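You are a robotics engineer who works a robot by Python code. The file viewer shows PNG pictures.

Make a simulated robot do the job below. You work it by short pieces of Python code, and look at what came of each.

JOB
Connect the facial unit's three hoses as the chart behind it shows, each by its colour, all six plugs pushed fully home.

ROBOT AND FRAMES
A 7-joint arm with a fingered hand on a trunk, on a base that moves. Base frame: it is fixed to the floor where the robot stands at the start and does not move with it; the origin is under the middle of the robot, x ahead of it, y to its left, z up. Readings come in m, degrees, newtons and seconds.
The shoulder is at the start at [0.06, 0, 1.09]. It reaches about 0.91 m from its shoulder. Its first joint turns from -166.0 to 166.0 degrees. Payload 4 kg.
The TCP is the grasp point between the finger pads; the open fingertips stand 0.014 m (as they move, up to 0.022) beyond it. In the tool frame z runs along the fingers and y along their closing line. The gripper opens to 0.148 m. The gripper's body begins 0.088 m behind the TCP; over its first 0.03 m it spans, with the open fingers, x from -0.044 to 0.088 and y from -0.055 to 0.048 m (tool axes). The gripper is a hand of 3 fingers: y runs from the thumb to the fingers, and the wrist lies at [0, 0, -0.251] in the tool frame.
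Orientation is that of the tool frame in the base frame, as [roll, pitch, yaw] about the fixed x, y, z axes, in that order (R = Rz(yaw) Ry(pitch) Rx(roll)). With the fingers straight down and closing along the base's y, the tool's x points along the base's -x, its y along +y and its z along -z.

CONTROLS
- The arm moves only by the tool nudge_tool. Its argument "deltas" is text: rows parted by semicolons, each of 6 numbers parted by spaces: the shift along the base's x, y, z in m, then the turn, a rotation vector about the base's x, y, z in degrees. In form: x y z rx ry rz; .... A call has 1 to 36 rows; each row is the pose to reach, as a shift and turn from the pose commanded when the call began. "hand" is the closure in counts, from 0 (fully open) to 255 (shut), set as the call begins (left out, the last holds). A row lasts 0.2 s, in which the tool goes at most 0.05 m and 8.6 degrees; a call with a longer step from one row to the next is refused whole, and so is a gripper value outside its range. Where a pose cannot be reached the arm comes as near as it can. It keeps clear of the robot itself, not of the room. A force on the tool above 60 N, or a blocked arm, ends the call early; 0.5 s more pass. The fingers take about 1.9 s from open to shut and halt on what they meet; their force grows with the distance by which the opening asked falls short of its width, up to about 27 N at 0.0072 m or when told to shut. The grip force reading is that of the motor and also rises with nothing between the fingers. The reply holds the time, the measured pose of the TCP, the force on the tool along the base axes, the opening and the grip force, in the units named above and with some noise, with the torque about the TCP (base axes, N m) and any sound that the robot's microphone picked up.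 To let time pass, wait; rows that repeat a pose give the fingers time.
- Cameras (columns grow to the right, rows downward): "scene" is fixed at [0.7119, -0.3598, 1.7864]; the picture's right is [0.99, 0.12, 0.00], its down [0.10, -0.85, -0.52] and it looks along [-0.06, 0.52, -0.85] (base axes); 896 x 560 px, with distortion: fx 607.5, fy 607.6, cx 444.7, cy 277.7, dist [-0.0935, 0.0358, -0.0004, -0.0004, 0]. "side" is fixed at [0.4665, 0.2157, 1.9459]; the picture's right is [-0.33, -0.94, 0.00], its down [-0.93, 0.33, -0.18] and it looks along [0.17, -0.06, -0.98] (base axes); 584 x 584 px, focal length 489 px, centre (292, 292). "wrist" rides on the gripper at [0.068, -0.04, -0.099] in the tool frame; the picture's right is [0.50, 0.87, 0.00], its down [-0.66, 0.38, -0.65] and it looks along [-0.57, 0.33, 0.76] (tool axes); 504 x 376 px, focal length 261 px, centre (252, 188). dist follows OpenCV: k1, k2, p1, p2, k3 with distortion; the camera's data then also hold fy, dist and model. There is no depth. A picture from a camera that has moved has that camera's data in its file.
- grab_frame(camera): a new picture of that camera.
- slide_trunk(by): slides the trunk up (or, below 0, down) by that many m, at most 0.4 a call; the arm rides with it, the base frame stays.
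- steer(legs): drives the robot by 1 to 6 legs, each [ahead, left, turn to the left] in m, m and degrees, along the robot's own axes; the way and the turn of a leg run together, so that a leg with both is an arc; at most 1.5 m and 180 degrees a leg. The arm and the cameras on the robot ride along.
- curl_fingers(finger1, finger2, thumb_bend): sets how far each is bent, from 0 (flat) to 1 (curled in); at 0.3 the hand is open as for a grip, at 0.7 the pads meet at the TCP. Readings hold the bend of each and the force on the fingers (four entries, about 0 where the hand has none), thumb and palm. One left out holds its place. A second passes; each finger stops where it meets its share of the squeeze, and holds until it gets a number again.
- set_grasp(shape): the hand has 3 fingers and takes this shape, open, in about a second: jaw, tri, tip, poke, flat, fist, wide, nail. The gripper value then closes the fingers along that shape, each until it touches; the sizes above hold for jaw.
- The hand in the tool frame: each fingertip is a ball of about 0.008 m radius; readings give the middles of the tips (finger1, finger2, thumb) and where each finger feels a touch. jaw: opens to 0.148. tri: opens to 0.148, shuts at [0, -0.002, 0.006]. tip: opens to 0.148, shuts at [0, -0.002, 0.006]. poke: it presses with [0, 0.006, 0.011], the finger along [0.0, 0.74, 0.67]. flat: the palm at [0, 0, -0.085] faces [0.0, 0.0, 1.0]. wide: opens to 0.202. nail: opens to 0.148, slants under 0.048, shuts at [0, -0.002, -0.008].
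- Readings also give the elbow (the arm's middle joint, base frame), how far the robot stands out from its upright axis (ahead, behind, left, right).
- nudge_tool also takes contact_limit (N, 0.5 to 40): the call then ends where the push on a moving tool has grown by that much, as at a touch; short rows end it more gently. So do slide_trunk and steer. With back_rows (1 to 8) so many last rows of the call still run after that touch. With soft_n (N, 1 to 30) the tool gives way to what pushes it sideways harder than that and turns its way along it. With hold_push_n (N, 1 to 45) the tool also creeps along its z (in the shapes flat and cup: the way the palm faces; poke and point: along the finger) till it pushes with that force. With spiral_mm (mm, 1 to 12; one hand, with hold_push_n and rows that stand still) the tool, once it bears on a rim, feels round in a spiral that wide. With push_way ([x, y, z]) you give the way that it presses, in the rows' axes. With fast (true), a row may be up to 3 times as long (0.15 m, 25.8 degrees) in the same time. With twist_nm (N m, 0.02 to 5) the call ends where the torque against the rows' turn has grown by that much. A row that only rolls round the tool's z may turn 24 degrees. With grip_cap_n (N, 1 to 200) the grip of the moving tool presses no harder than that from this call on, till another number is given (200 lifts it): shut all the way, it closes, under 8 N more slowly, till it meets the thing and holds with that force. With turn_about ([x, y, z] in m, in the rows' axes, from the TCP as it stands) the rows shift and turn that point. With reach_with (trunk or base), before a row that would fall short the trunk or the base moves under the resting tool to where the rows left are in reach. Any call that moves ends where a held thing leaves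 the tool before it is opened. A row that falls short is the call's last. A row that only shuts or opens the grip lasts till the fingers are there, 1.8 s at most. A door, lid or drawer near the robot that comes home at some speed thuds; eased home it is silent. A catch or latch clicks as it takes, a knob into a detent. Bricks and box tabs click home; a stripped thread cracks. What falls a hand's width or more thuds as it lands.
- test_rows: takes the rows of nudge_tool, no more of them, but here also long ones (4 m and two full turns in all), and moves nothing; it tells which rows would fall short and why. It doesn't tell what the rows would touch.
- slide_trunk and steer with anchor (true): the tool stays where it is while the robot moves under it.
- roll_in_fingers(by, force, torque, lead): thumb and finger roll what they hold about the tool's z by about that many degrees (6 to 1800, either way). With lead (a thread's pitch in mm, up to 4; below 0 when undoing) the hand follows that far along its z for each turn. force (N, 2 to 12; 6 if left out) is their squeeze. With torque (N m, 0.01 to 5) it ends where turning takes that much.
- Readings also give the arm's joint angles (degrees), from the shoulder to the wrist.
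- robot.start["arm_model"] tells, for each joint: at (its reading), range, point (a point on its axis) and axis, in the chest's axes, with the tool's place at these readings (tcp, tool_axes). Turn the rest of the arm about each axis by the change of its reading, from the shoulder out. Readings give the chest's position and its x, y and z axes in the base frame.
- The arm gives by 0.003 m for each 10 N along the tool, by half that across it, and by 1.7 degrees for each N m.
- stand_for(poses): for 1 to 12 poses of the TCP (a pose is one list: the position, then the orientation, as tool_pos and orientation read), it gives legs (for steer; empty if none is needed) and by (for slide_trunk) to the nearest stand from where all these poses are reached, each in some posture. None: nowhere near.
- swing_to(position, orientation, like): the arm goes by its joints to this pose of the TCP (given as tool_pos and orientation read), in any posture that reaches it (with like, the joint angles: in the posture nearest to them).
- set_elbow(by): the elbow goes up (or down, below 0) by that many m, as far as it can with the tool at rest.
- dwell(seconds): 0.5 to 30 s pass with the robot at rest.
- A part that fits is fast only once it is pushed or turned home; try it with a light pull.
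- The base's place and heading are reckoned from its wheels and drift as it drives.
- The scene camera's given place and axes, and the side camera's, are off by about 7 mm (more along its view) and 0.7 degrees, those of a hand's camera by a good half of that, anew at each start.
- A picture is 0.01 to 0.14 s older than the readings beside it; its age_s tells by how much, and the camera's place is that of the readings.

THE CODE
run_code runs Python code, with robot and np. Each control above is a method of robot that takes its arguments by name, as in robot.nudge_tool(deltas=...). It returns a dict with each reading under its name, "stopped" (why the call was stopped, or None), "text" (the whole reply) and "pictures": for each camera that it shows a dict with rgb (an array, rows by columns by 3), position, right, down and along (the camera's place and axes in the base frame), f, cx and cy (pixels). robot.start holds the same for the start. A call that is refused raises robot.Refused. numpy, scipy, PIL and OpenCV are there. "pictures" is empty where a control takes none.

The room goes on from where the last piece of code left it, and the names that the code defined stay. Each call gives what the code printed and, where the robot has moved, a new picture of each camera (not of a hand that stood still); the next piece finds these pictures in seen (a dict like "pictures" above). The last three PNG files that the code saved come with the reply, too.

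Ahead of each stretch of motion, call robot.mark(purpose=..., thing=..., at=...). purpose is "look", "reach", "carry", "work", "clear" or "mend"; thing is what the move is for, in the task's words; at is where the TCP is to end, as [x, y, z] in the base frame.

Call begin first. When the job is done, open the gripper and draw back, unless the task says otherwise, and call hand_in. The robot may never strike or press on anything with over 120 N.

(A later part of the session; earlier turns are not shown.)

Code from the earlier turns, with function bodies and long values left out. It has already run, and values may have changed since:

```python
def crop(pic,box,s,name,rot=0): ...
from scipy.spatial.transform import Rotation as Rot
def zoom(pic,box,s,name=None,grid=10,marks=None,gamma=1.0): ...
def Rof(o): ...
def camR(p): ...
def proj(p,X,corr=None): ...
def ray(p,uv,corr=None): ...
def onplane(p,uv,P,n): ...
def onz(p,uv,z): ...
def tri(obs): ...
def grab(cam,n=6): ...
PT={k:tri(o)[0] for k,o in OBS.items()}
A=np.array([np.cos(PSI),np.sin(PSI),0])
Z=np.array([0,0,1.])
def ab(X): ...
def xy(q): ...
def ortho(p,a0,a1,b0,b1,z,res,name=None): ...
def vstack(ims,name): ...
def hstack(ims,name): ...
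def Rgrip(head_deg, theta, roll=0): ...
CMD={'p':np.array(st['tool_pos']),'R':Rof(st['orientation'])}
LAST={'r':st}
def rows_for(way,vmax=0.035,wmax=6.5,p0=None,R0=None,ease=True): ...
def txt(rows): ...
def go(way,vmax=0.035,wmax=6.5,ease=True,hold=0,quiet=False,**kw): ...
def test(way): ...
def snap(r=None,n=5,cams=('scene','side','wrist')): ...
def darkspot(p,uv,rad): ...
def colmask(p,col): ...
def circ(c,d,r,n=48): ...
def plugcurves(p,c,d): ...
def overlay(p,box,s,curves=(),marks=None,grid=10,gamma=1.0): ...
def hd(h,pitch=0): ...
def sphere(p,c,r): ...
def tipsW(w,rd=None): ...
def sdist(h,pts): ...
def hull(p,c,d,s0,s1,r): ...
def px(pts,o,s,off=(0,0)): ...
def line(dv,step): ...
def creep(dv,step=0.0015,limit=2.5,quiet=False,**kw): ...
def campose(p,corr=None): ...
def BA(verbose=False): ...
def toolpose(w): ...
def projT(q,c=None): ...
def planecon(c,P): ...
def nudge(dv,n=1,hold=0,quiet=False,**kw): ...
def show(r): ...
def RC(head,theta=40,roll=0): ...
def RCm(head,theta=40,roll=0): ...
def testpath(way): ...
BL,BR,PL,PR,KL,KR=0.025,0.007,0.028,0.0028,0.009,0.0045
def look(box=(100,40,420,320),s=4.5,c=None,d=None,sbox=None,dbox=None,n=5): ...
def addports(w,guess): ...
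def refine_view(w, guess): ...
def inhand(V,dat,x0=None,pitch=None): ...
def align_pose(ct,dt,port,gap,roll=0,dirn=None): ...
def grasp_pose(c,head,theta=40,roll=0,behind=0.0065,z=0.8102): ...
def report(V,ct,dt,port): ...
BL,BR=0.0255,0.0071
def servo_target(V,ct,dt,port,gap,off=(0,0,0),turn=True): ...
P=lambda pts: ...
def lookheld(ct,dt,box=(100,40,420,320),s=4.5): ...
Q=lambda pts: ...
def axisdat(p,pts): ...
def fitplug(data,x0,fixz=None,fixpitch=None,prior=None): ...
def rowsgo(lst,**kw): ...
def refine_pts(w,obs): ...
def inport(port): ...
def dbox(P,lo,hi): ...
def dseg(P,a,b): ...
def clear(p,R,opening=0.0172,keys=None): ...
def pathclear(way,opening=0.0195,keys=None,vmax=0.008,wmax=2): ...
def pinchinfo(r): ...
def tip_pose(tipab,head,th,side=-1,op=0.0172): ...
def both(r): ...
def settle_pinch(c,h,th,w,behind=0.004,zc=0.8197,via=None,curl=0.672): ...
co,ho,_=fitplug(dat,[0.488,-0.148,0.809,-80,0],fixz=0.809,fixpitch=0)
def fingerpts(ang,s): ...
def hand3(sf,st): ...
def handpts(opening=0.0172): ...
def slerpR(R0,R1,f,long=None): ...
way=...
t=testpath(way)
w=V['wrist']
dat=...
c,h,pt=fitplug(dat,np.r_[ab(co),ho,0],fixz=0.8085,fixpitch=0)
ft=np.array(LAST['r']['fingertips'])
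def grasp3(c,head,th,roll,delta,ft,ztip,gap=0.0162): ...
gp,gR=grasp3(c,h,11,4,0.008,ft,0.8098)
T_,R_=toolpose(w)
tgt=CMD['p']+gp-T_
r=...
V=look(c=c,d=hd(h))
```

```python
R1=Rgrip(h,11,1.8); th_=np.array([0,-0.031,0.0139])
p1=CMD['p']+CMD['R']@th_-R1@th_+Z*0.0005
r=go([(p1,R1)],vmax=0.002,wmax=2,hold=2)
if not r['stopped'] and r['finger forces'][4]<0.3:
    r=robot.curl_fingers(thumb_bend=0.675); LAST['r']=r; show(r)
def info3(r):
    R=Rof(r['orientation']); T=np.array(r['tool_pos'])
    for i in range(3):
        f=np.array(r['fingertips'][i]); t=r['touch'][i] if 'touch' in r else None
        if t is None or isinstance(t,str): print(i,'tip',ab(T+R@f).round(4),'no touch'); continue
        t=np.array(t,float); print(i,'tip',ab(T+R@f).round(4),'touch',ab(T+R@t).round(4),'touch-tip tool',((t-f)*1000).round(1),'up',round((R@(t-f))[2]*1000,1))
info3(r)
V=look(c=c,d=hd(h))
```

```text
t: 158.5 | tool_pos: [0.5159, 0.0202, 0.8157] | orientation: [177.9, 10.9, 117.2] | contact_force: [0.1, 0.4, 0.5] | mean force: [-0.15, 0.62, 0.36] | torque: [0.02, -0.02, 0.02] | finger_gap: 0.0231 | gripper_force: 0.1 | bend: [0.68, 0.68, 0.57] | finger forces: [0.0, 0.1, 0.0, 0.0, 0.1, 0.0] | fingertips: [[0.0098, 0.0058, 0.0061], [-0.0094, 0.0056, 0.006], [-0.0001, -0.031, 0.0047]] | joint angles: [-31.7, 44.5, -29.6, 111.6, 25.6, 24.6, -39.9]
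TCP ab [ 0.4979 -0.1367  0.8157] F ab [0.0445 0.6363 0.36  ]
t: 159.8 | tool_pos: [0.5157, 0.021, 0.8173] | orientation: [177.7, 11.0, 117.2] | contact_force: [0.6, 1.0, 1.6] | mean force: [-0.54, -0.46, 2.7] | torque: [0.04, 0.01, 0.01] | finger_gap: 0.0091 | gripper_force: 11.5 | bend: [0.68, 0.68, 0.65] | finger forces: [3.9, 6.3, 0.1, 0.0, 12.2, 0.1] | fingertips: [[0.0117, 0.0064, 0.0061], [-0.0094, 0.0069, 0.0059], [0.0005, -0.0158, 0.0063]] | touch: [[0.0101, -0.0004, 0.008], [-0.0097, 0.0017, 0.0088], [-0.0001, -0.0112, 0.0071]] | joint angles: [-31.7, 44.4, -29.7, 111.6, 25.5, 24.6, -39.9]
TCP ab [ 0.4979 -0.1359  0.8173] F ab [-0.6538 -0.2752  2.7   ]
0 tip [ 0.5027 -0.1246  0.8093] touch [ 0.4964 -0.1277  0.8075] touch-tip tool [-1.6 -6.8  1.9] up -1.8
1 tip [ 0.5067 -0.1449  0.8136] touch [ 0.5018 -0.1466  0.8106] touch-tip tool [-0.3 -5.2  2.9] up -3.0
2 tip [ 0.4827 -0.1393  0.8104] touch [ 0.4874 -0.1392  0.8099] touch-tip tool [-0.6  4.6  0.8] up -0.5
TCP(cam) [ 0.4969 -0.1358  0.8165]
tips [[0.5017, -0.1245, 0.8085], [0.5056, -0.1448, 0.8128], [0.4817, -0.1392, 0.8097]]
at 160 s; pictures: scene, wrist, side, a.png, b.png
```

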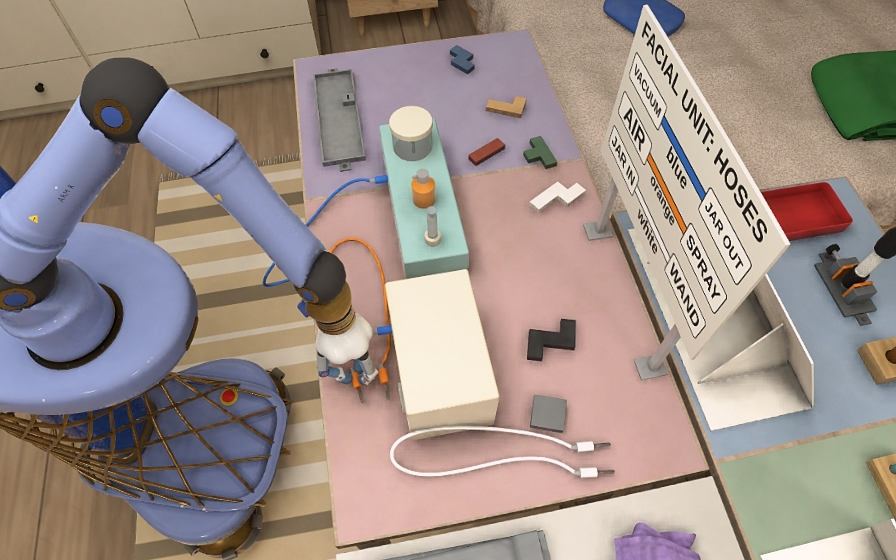

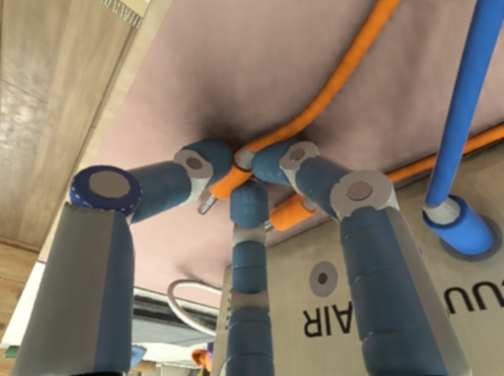

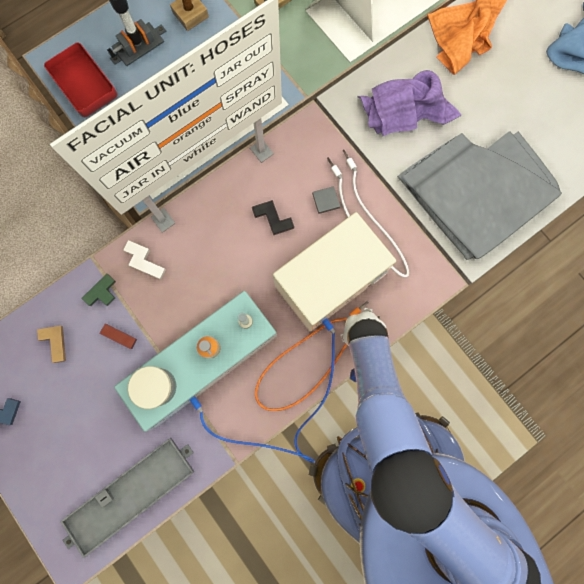

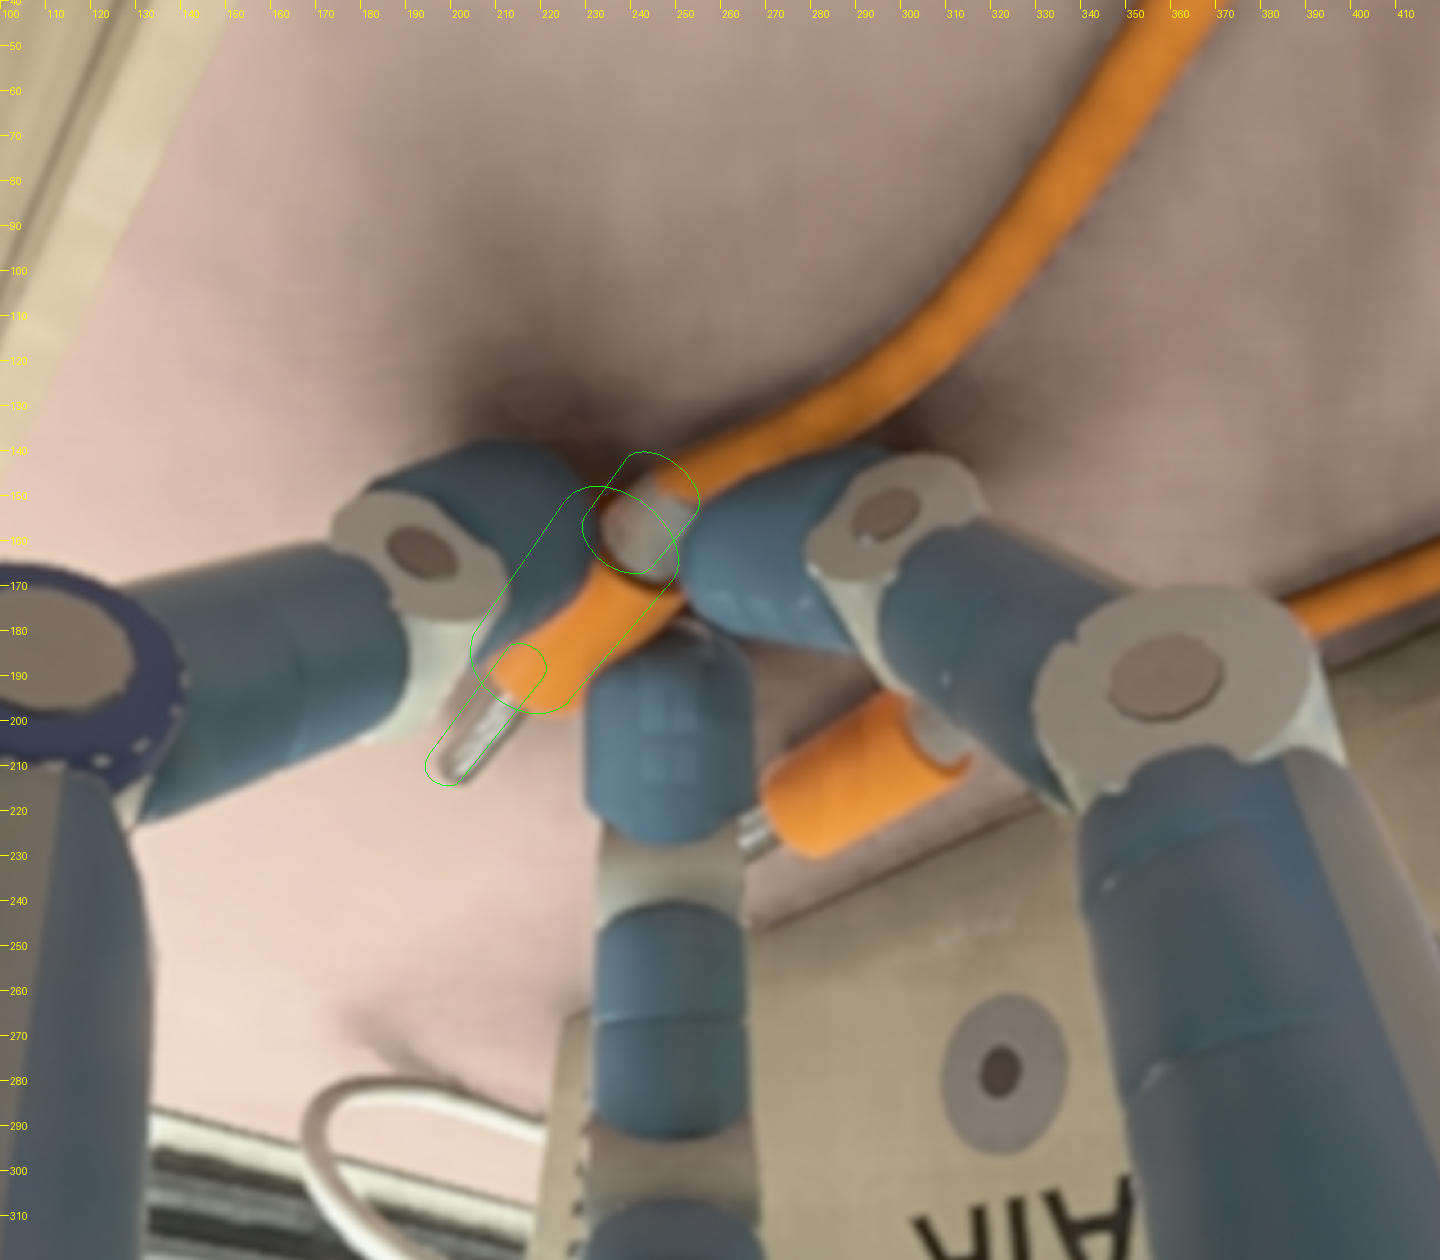

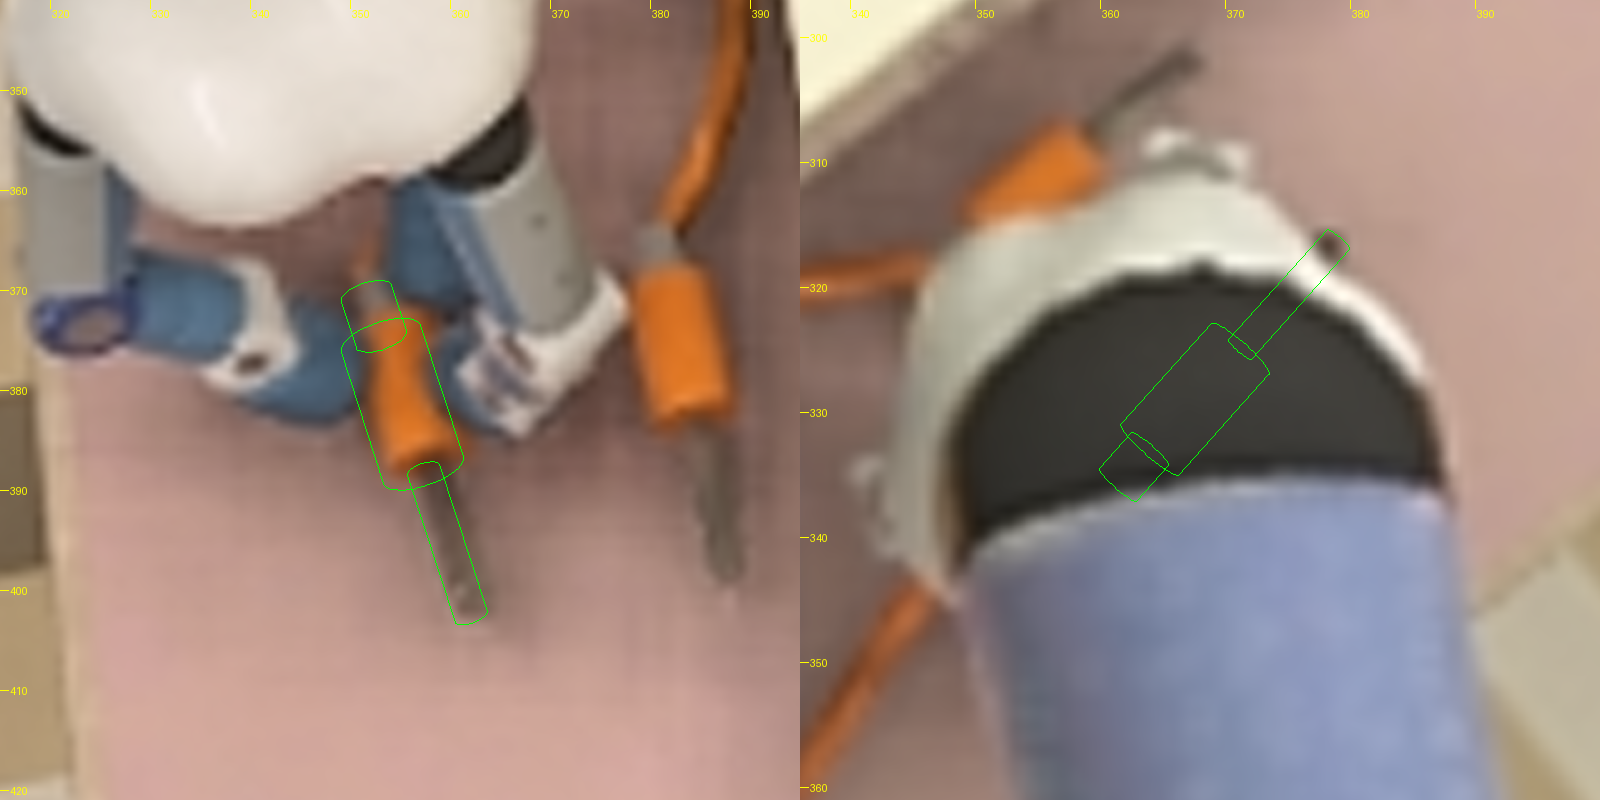

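```python
robot.mark(purpose='carry',thing='first plug of the orange hose',at=(PT['AIR']-A*0.06+Z*0.01).tolist())
r=go([(CMD['p']+Z*0.016,CMD['R'])],vmax=0.004,hold=1); info3(r)
V=look(c=c+Z*0.016+A*0.003,d=hd(h))
```

```text
t: 161.9 | tool_pos: [0.5154, 0.0203, 0.8342] | orientation: [177.7, 11.0, 117.2] | contact_force: [-1.1, -0.1, -0.7] | torque: [0.0, 0.03, 0.02] | finger_gap: 0.0093 | gripper_force: 13.7 | bend: [0.69, 0.7, 0.62] | finger forces: [3.8, 8.3, 0.1, 0.0, 14.5, 0.0] | fingertips: [[0.0106, 0.0007, 0.0051], [-0.0092, 0.0021, 0.0043], [0.0011, -0.0204, 0.0049]] | touch: [[0.0095, -0.0046, 0.0061], [-0.0088, -0.0023, 0.0108], [0.0003, -0.0159, 0.0057]] | joint angles: [-32.7, 42.4, -31.1, 112.0, 24.3, 26.4, -39.2]
TCP ab [ 0.4974 -0.1365  0.8342] F ab [-1.0787  0.2373 -0.7   ]
0 tip [ 0.4967 -0.127   0.8272] touch [ 0.4918 -0.1292  0.8262] touch-tip tool [-1.1 -5.3  1. ] up -1.0
1 tip [ 0.5013 -0.1458  0.8318] touch [ 0.4974 -0.1474  0.8252] touch-tip tool [ 0.4 -4.4  6.5] up -6.6
2 tip [ 0.4775 -0.1399  0.8284] touch [ 0.4821 -0.14    0.8279] touch-tip tool [-0.8  4.5  0.8] up -0.5
TCP(cam) [ 0.4965 -0.1364  0.8336]
tips [[0.4958, -0.1269, 0.8266], [0.5004, -0.1457, 0.8312], [0.4766, -0.1398, 0.8278]]
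at 162 s; pictures: scene, wrist, side, a.png, b.png
```

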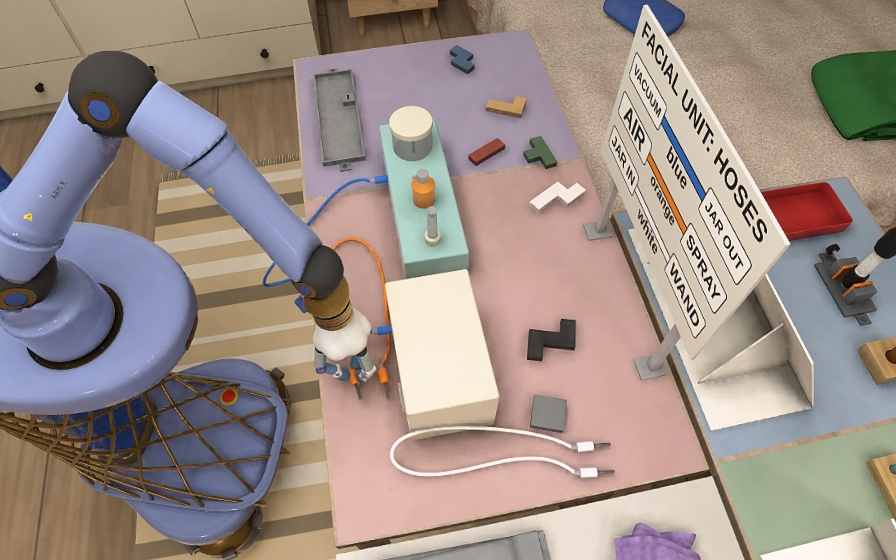

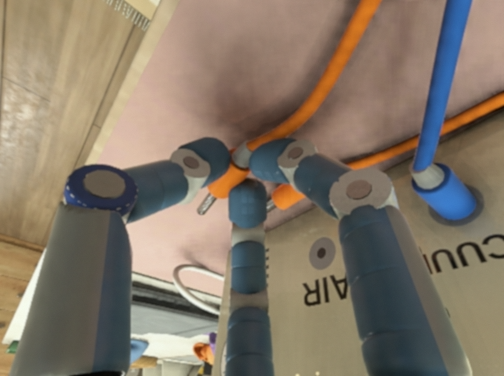

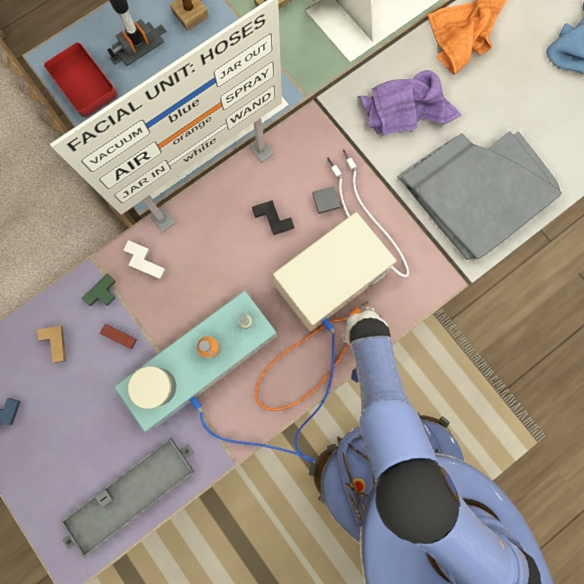

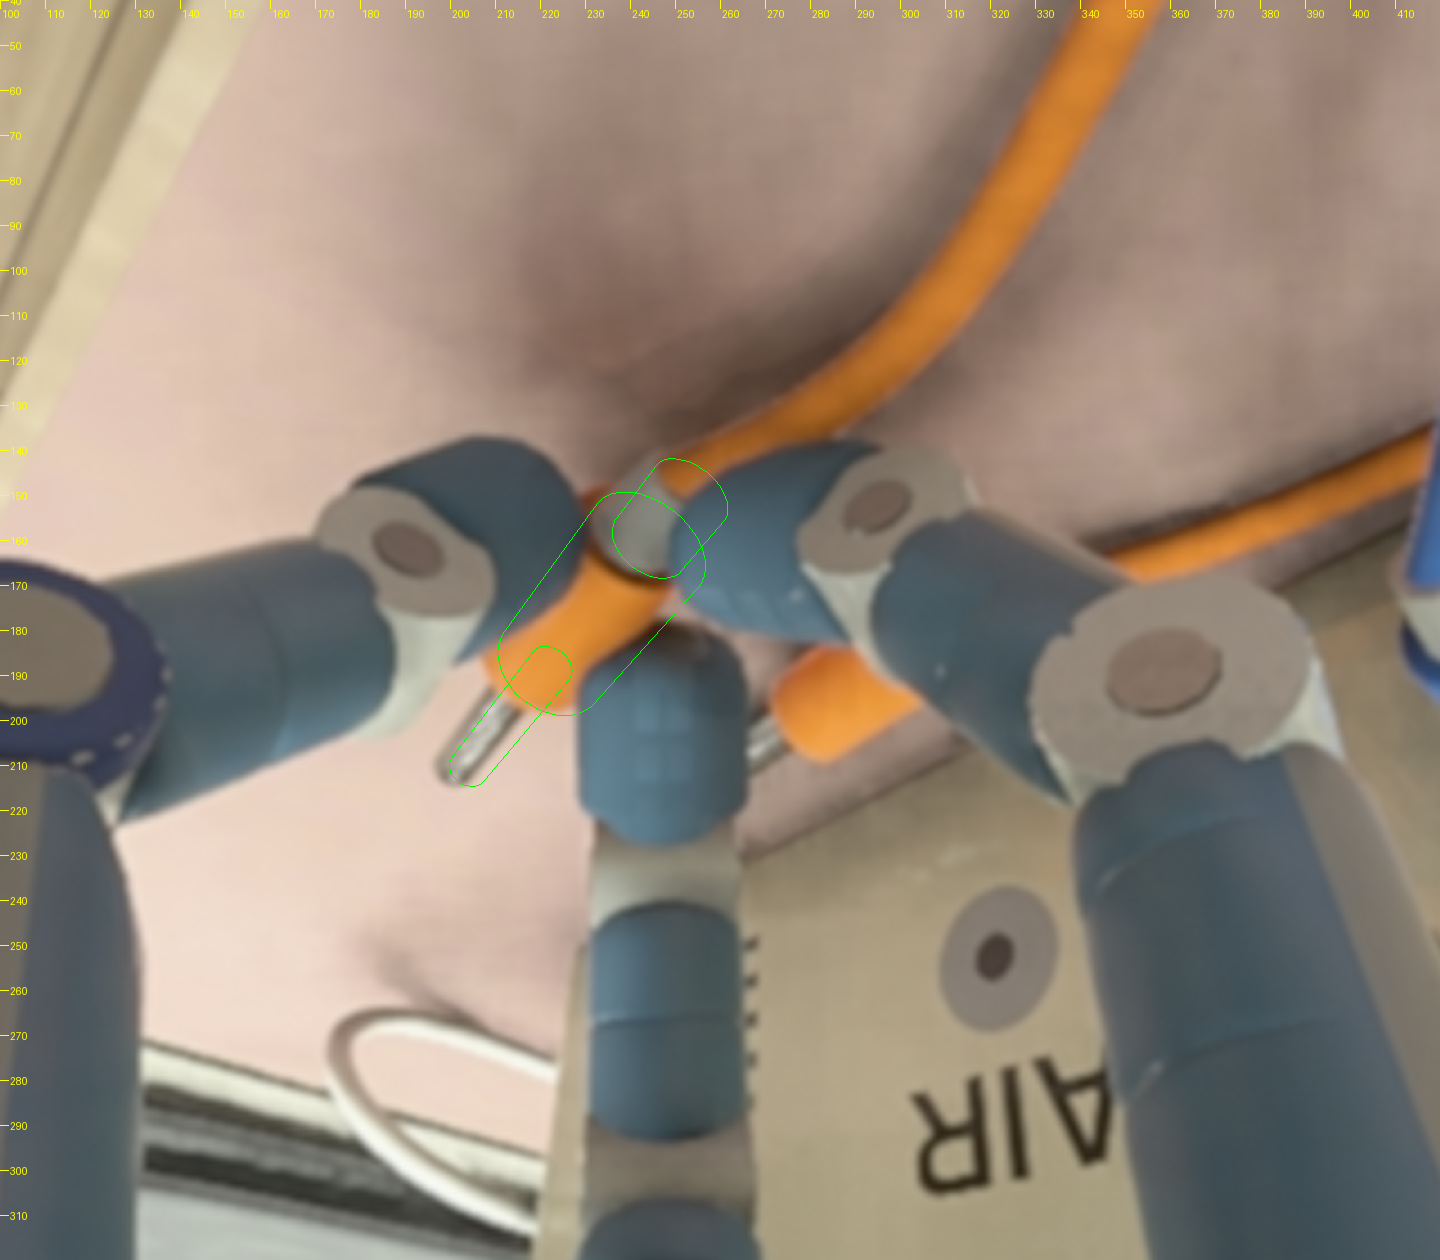

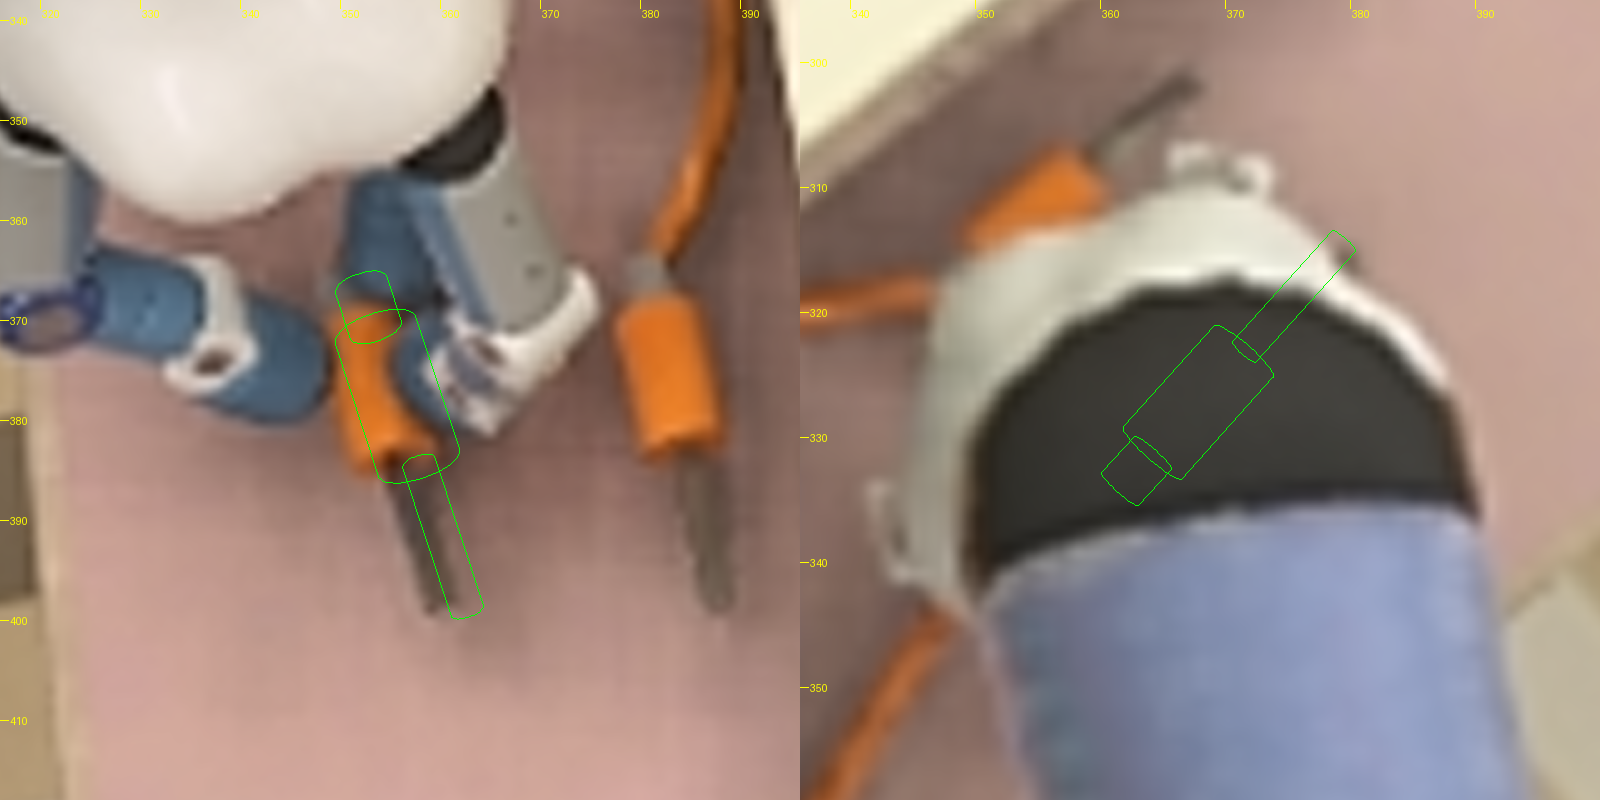

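```python
w=V['wrist']; sc=V['scene']; refine_view(w,[('AIR',6)])
def inhand3(V,dat,x0,pitch=None):
    w=V['wrist']; T_,R_=toolpose(w); tc=[T_+R_@np.array(w['rd']['touch'][i],float) for i in (1,2)]
    def prior(c,d):
        return np.array([(np.linalg.norm(np.cross(t-c,d))-0.0069)/s for t,s in zip(tc,(0.0012,0.0007))])
    c,h,pt=fitplug(dat,x0,prior=prior,fixpitch=pitch); d=hd(h,pt); ct,dt=R_.T@(c-T_),R_.T@d
    print('in tool: c',ct,'d',dt,'theta',np.degrees(np.arctan2(dt[2],-dt[0])),'yaw(left+)',np.degrees(np.arcsin(dt[1])))
    return ct,dt
u,v=np.round(proj(sc,c+Z*0.016+A*0.003)); o=(u-40,v-40); print(o)
dat=[(w,'b',P([(487,665),(510,697),(550,708),(620,640),(665,603),(590,497)])),(w,'p',P([(485,695),(460,728),(440,758),(520,712),(495,745),(472,775)])),(w,'t',P([(453,769)])),
     (sc,'p',np.array(px([(392,500),(407,550),(422,600),(422,490),(437,540),(453,590)],o,10))),(sc,'t',np.array(px([(441,610)],o,10))),(sc,'b',np.array(px([(333,400),(350,465)],o,10)))]
ct,dt=inhand3(V,dat,np.r_[ab(c+Z*0.017),h,0])
def align3(ct,dt,port,gap,roll=2):
    th=np.degrees(np.arctan2(dt[2],-dt[0])); R=Rgrip(0,th,roll); d=R@dt; ax=np.cross(d,A)
    R=Rot.from_rotvec(ax/np.linalg.norm(ax)*np.arcsin(np.linalg.norm(ax))).as_matrix()@R
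    return port-A*gap-R@(ct+dt*(BL/2+PL)),R
ap,aR=align3(ct,dt,PT['AIR'],0.016); print(ab(ap),clear(ap+A*0.016,aR,(0.009,0.0204),['unit','gauge','vac']))
way=[(xy([0.499,-0.138,0.847]),slerpR(CMD['R'],aR,0.35)),(ap,aR)]
print(pathclear(way,(0.009,0.0204),['unit','gauge','vac','vacboot'])); print(testpath(way))
T_,R_=toolpose(w); overlay(w,(150,110,310,240),7,plugcurves(w,T_+R_@ct,R_@dt)).save('a.png')
```

```text
view corr mm [ 0.055   0.4355 -0.4577] [ 0.05 -0.08]
(np.float64(316.0), np.float64(338.0))
plug [  0.4899  -0.1454   0.8251 -80.6762   1.4595] sd [0.0003 0.0005 0.0004 0.3276 0.6636] res [-0.2  0.3 -0.5 -2.   0.1 -1.8 -0.7 -0.7 -1.2 -0.7 -0.3 -0.  -0.5 -0.   0.4  0.5  0.5 -0.7 -0.7 -0.7  0.4 -1.1  0.6  0.8 -0.2  0.6]
in tool: c [-0.0066 -0.0086  0.0091] d [-0.986  -0.0117  0.1663] theta 9.570609693703235 yaw(left+) -0.6724668110633194
[ 0.5022 -0.1428  0.8484] {'unit': 5.9, 'gauge': 30.7, 'vac': 40.0}
{'unit': 21.3, 'gauge': 35.6, 'vac': 31.3, 'vacboot': 27.4}
every row is in reach
at 162 s; pictures: scene, wrist, side, a.png
```

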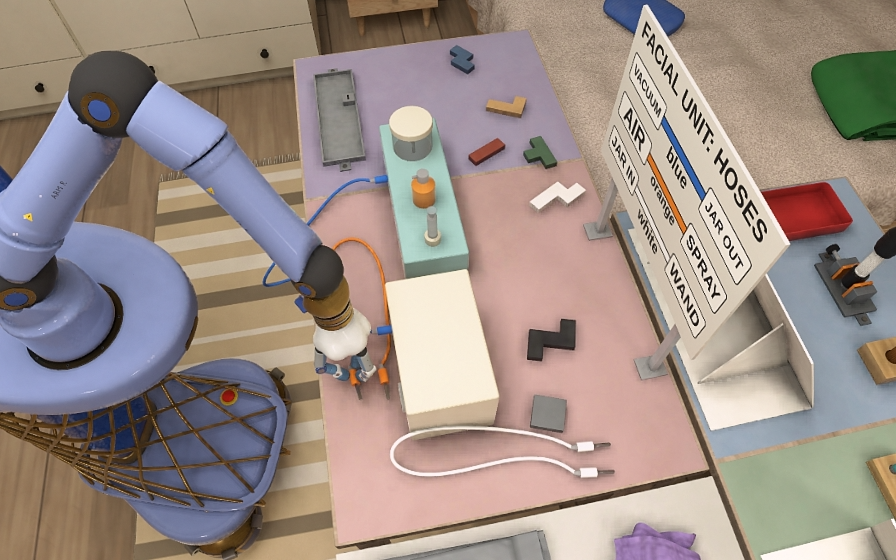

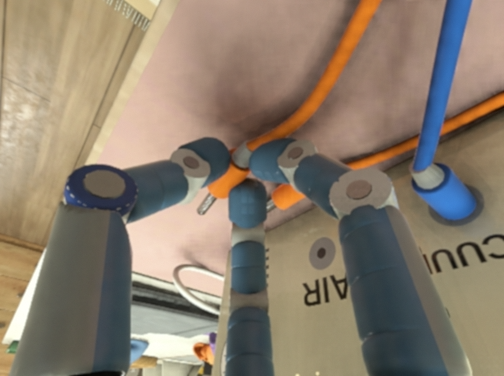

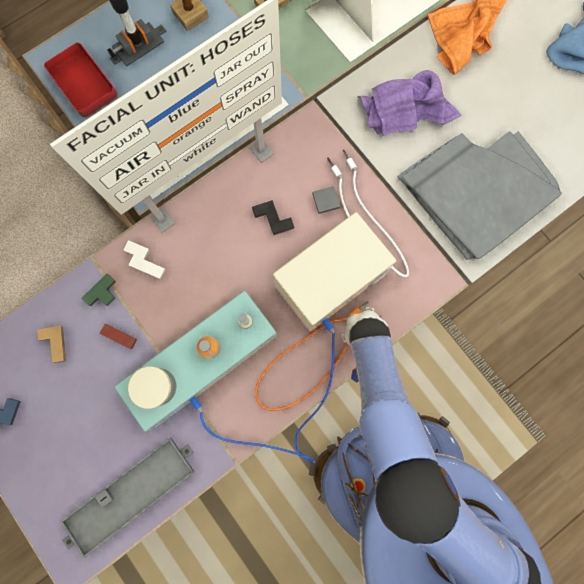

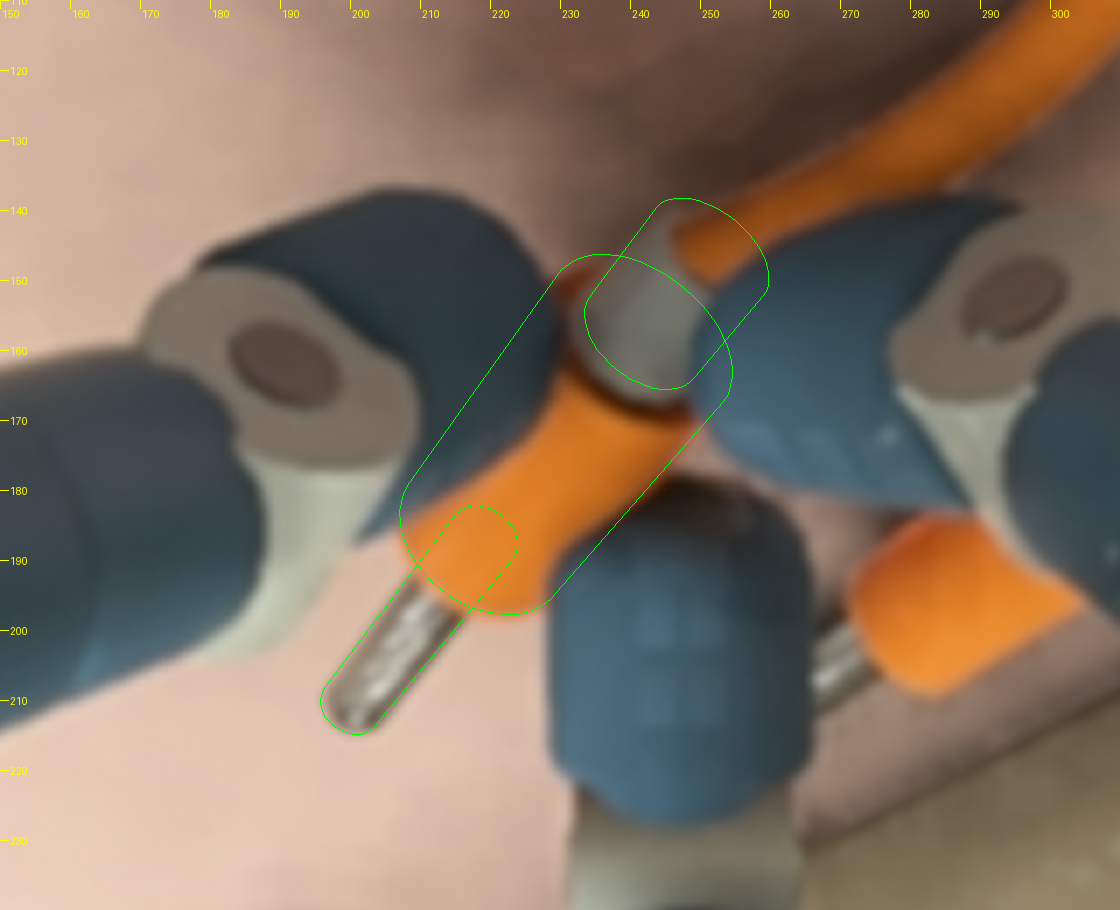

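```python
import inspect
print([ (np.round(ab(w[0]),4)) for w in way])
print(np.round(ab(CMD['p']),4))
```

```text
[array([ 0.499, -0.138,  0.847]), array([ 0.5022, -0.1428,  0.8484])]
[ 0.4974 -0.1386  0.8335]
at 162 s; pictures: none, as the robot has not moved
```

```python
robot.mark(purpose='carry',thing='orange hose plug to the AIR port',at=list(map(float,way[-1][0])))
r=go(way,vmax=0.01,wmax=5,hold=1)
info3(r)
V=lookheld(ct,dt)
report(V,ct,dt,'AIR')
```

```text
t: 166.1 | tool_pos: [0.5228, 0.0169, 0.8475] | orientation: [178.0, 9.5, -162.3] | contact_force: [-0.3, 0.1, 0.0] | torque: [0.02, -0.01, -0.03] | finger_gap: 0.0093 | gripper_force: 13.1 | bend: [0.69, 0.7, 0.62] | finger forces: [3.8, 8.4, 0.0, 0.1, 14.7, 0.0] | fingertips: [[0.0106, 0.0007, 0.0051], [-0.0092, 0.0021, 0.0043], [0.0011, -0.0204, 0.0049]] | touch: [[0.0112, -0.0041, 0.007], [-0.0088, -0.0014, 0.0107], [0.0004, -0.0162, 0.0068]] | joint angles: [4.5, 35.4, 4.8, 113.0, 5.6, 23.6, -113.5]
TCP ab [ 0.5034 -0.142   0.8475] F ab [-0.2557  0.186   0.    ]
0 tip [ 0.4938 -0.1411  0.8407] touch [ 0.4936 -0.1458  0.8386] touch-tip tool [ 0.6 -4.8  1.9] up -2.1
1 tip [ 0.5132 -0.1397  0.8449] touch [ 0.5139 -0.143   0.8384] touch-tip tool [ 0.4 -3.5  6.4] up -6.5
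2 tip [ 0.5033 -0.1622  0.8418] touch [ 0.5043 -0.1579  0.8402] touch-tip tool [-0.7  4.2  1.9] up -1.6
TCP(cam) [ 0.5021 -0.1415  0.85  ]
scene origin 325.0 333.0
side origin 333.0 288.0
tip - port (a,b,z) mm [-16.142    0.926    1.4599] dir [ 1.     -0.0069 -0.0013]
at 171 s; pictures: scene, wrist, side, a.png, b.png
```

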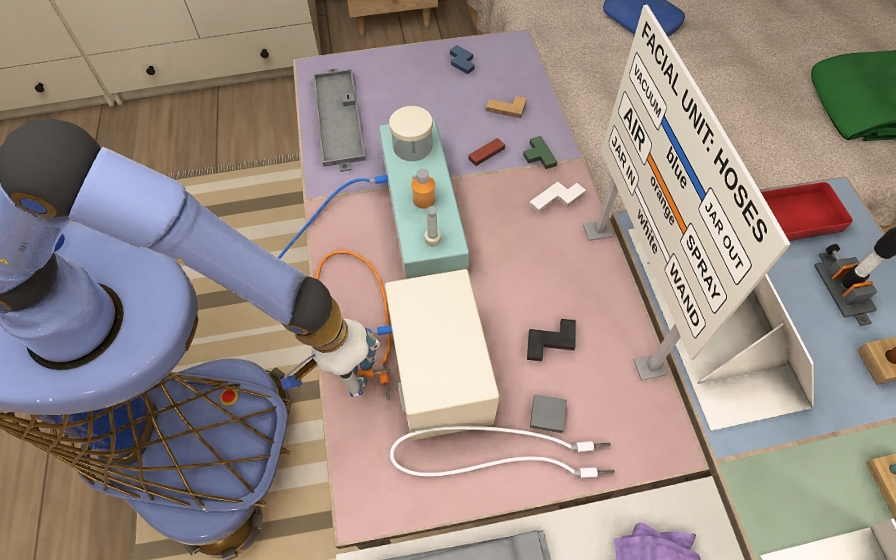

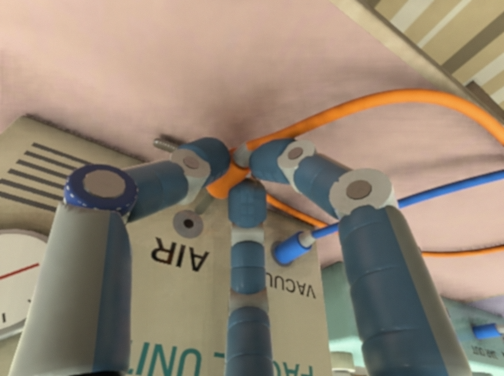

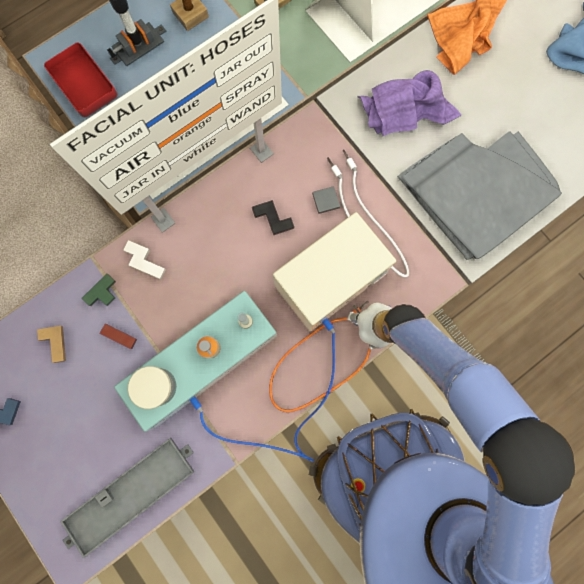

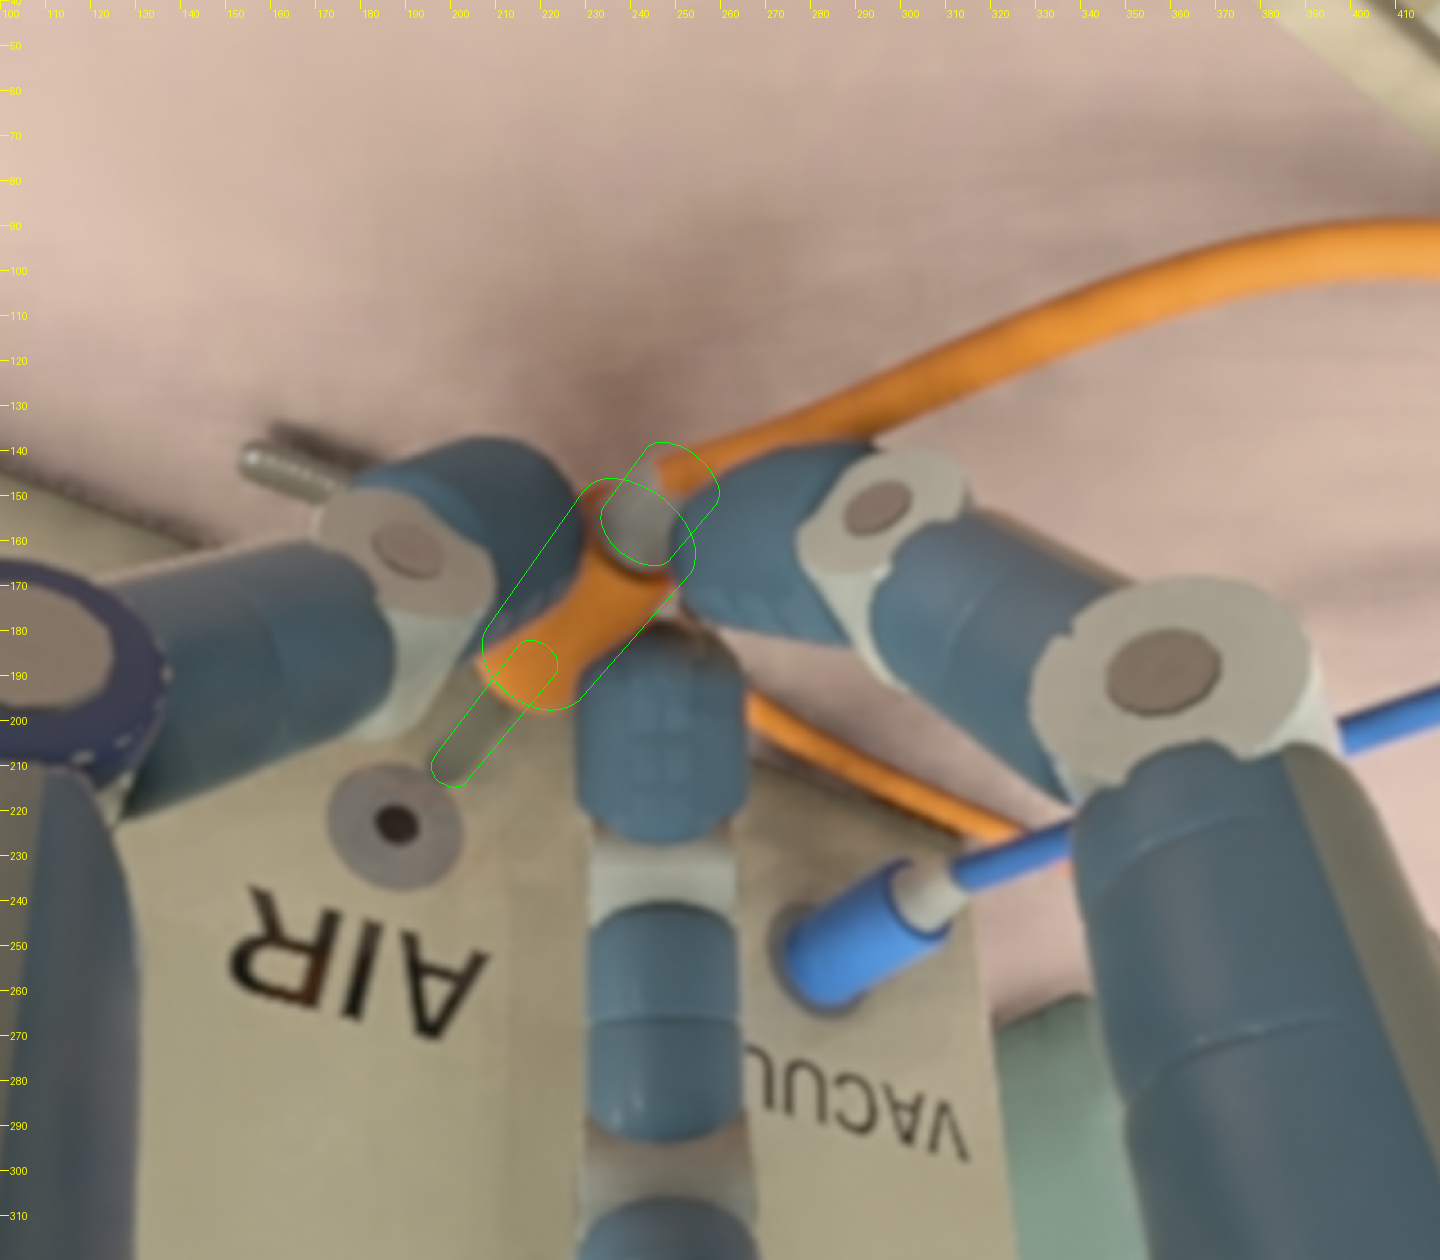

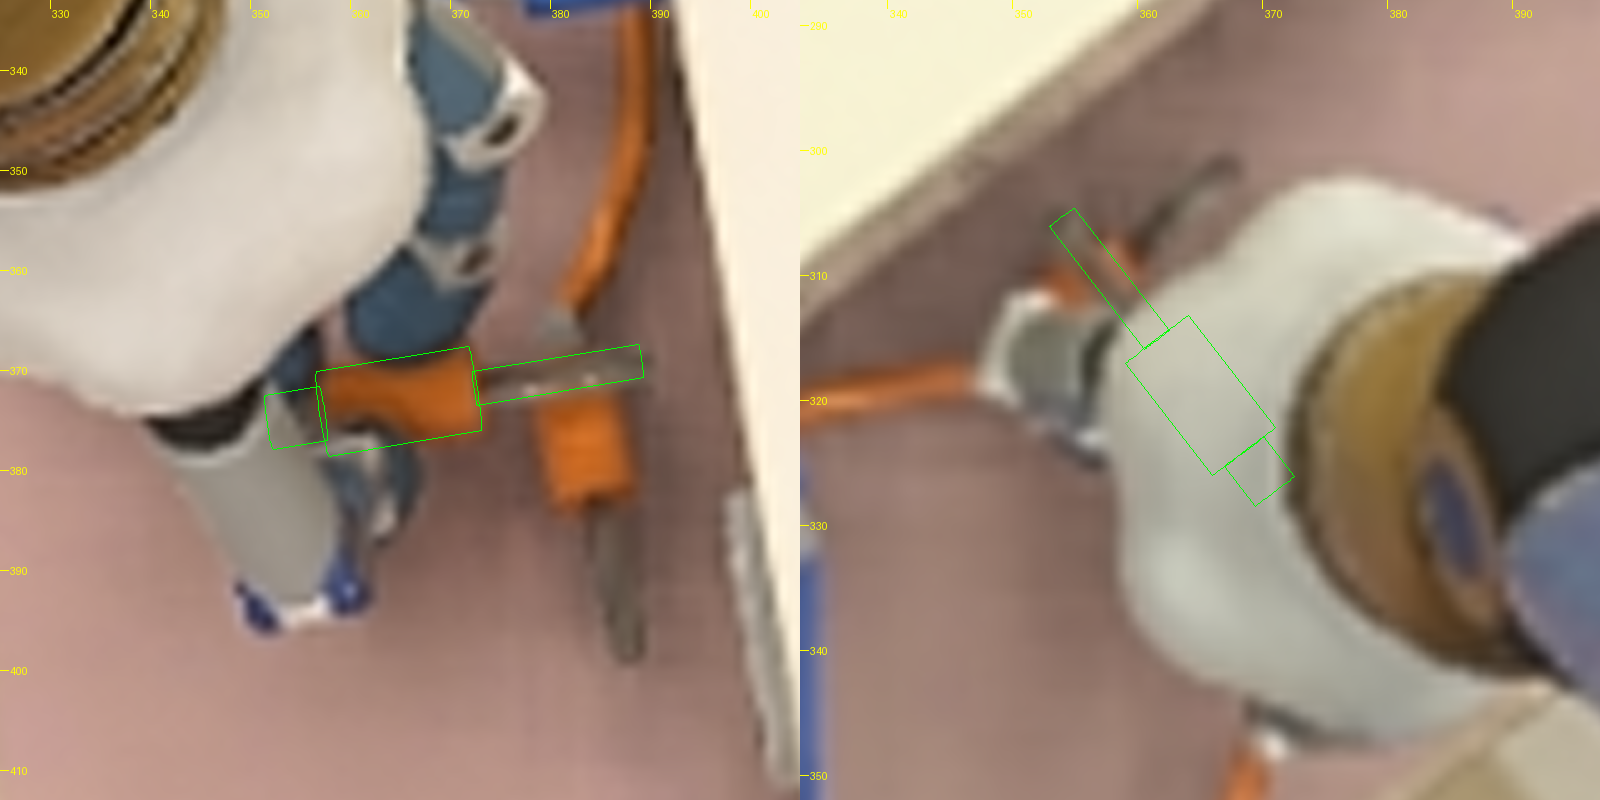

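```python
w=V['wrist']
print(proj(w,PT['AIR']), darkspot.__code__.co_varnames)
T_,R_=toolpose(w); c=T_+R_@ct; d=R_@dt
box=(165,135,275,245)
im1=overlay(w,box,8,[],gamma=0.8); 
im2=overlay(w,box,8,plugcurves(w,c,d),gamma=0.8)
hstack([im1,im2],'a.png')
```

```text
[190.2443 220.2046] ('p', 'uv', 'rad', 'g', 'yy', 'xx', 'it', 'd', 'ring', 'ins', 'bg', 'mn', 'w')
at 171 s; pictures: a.png
```

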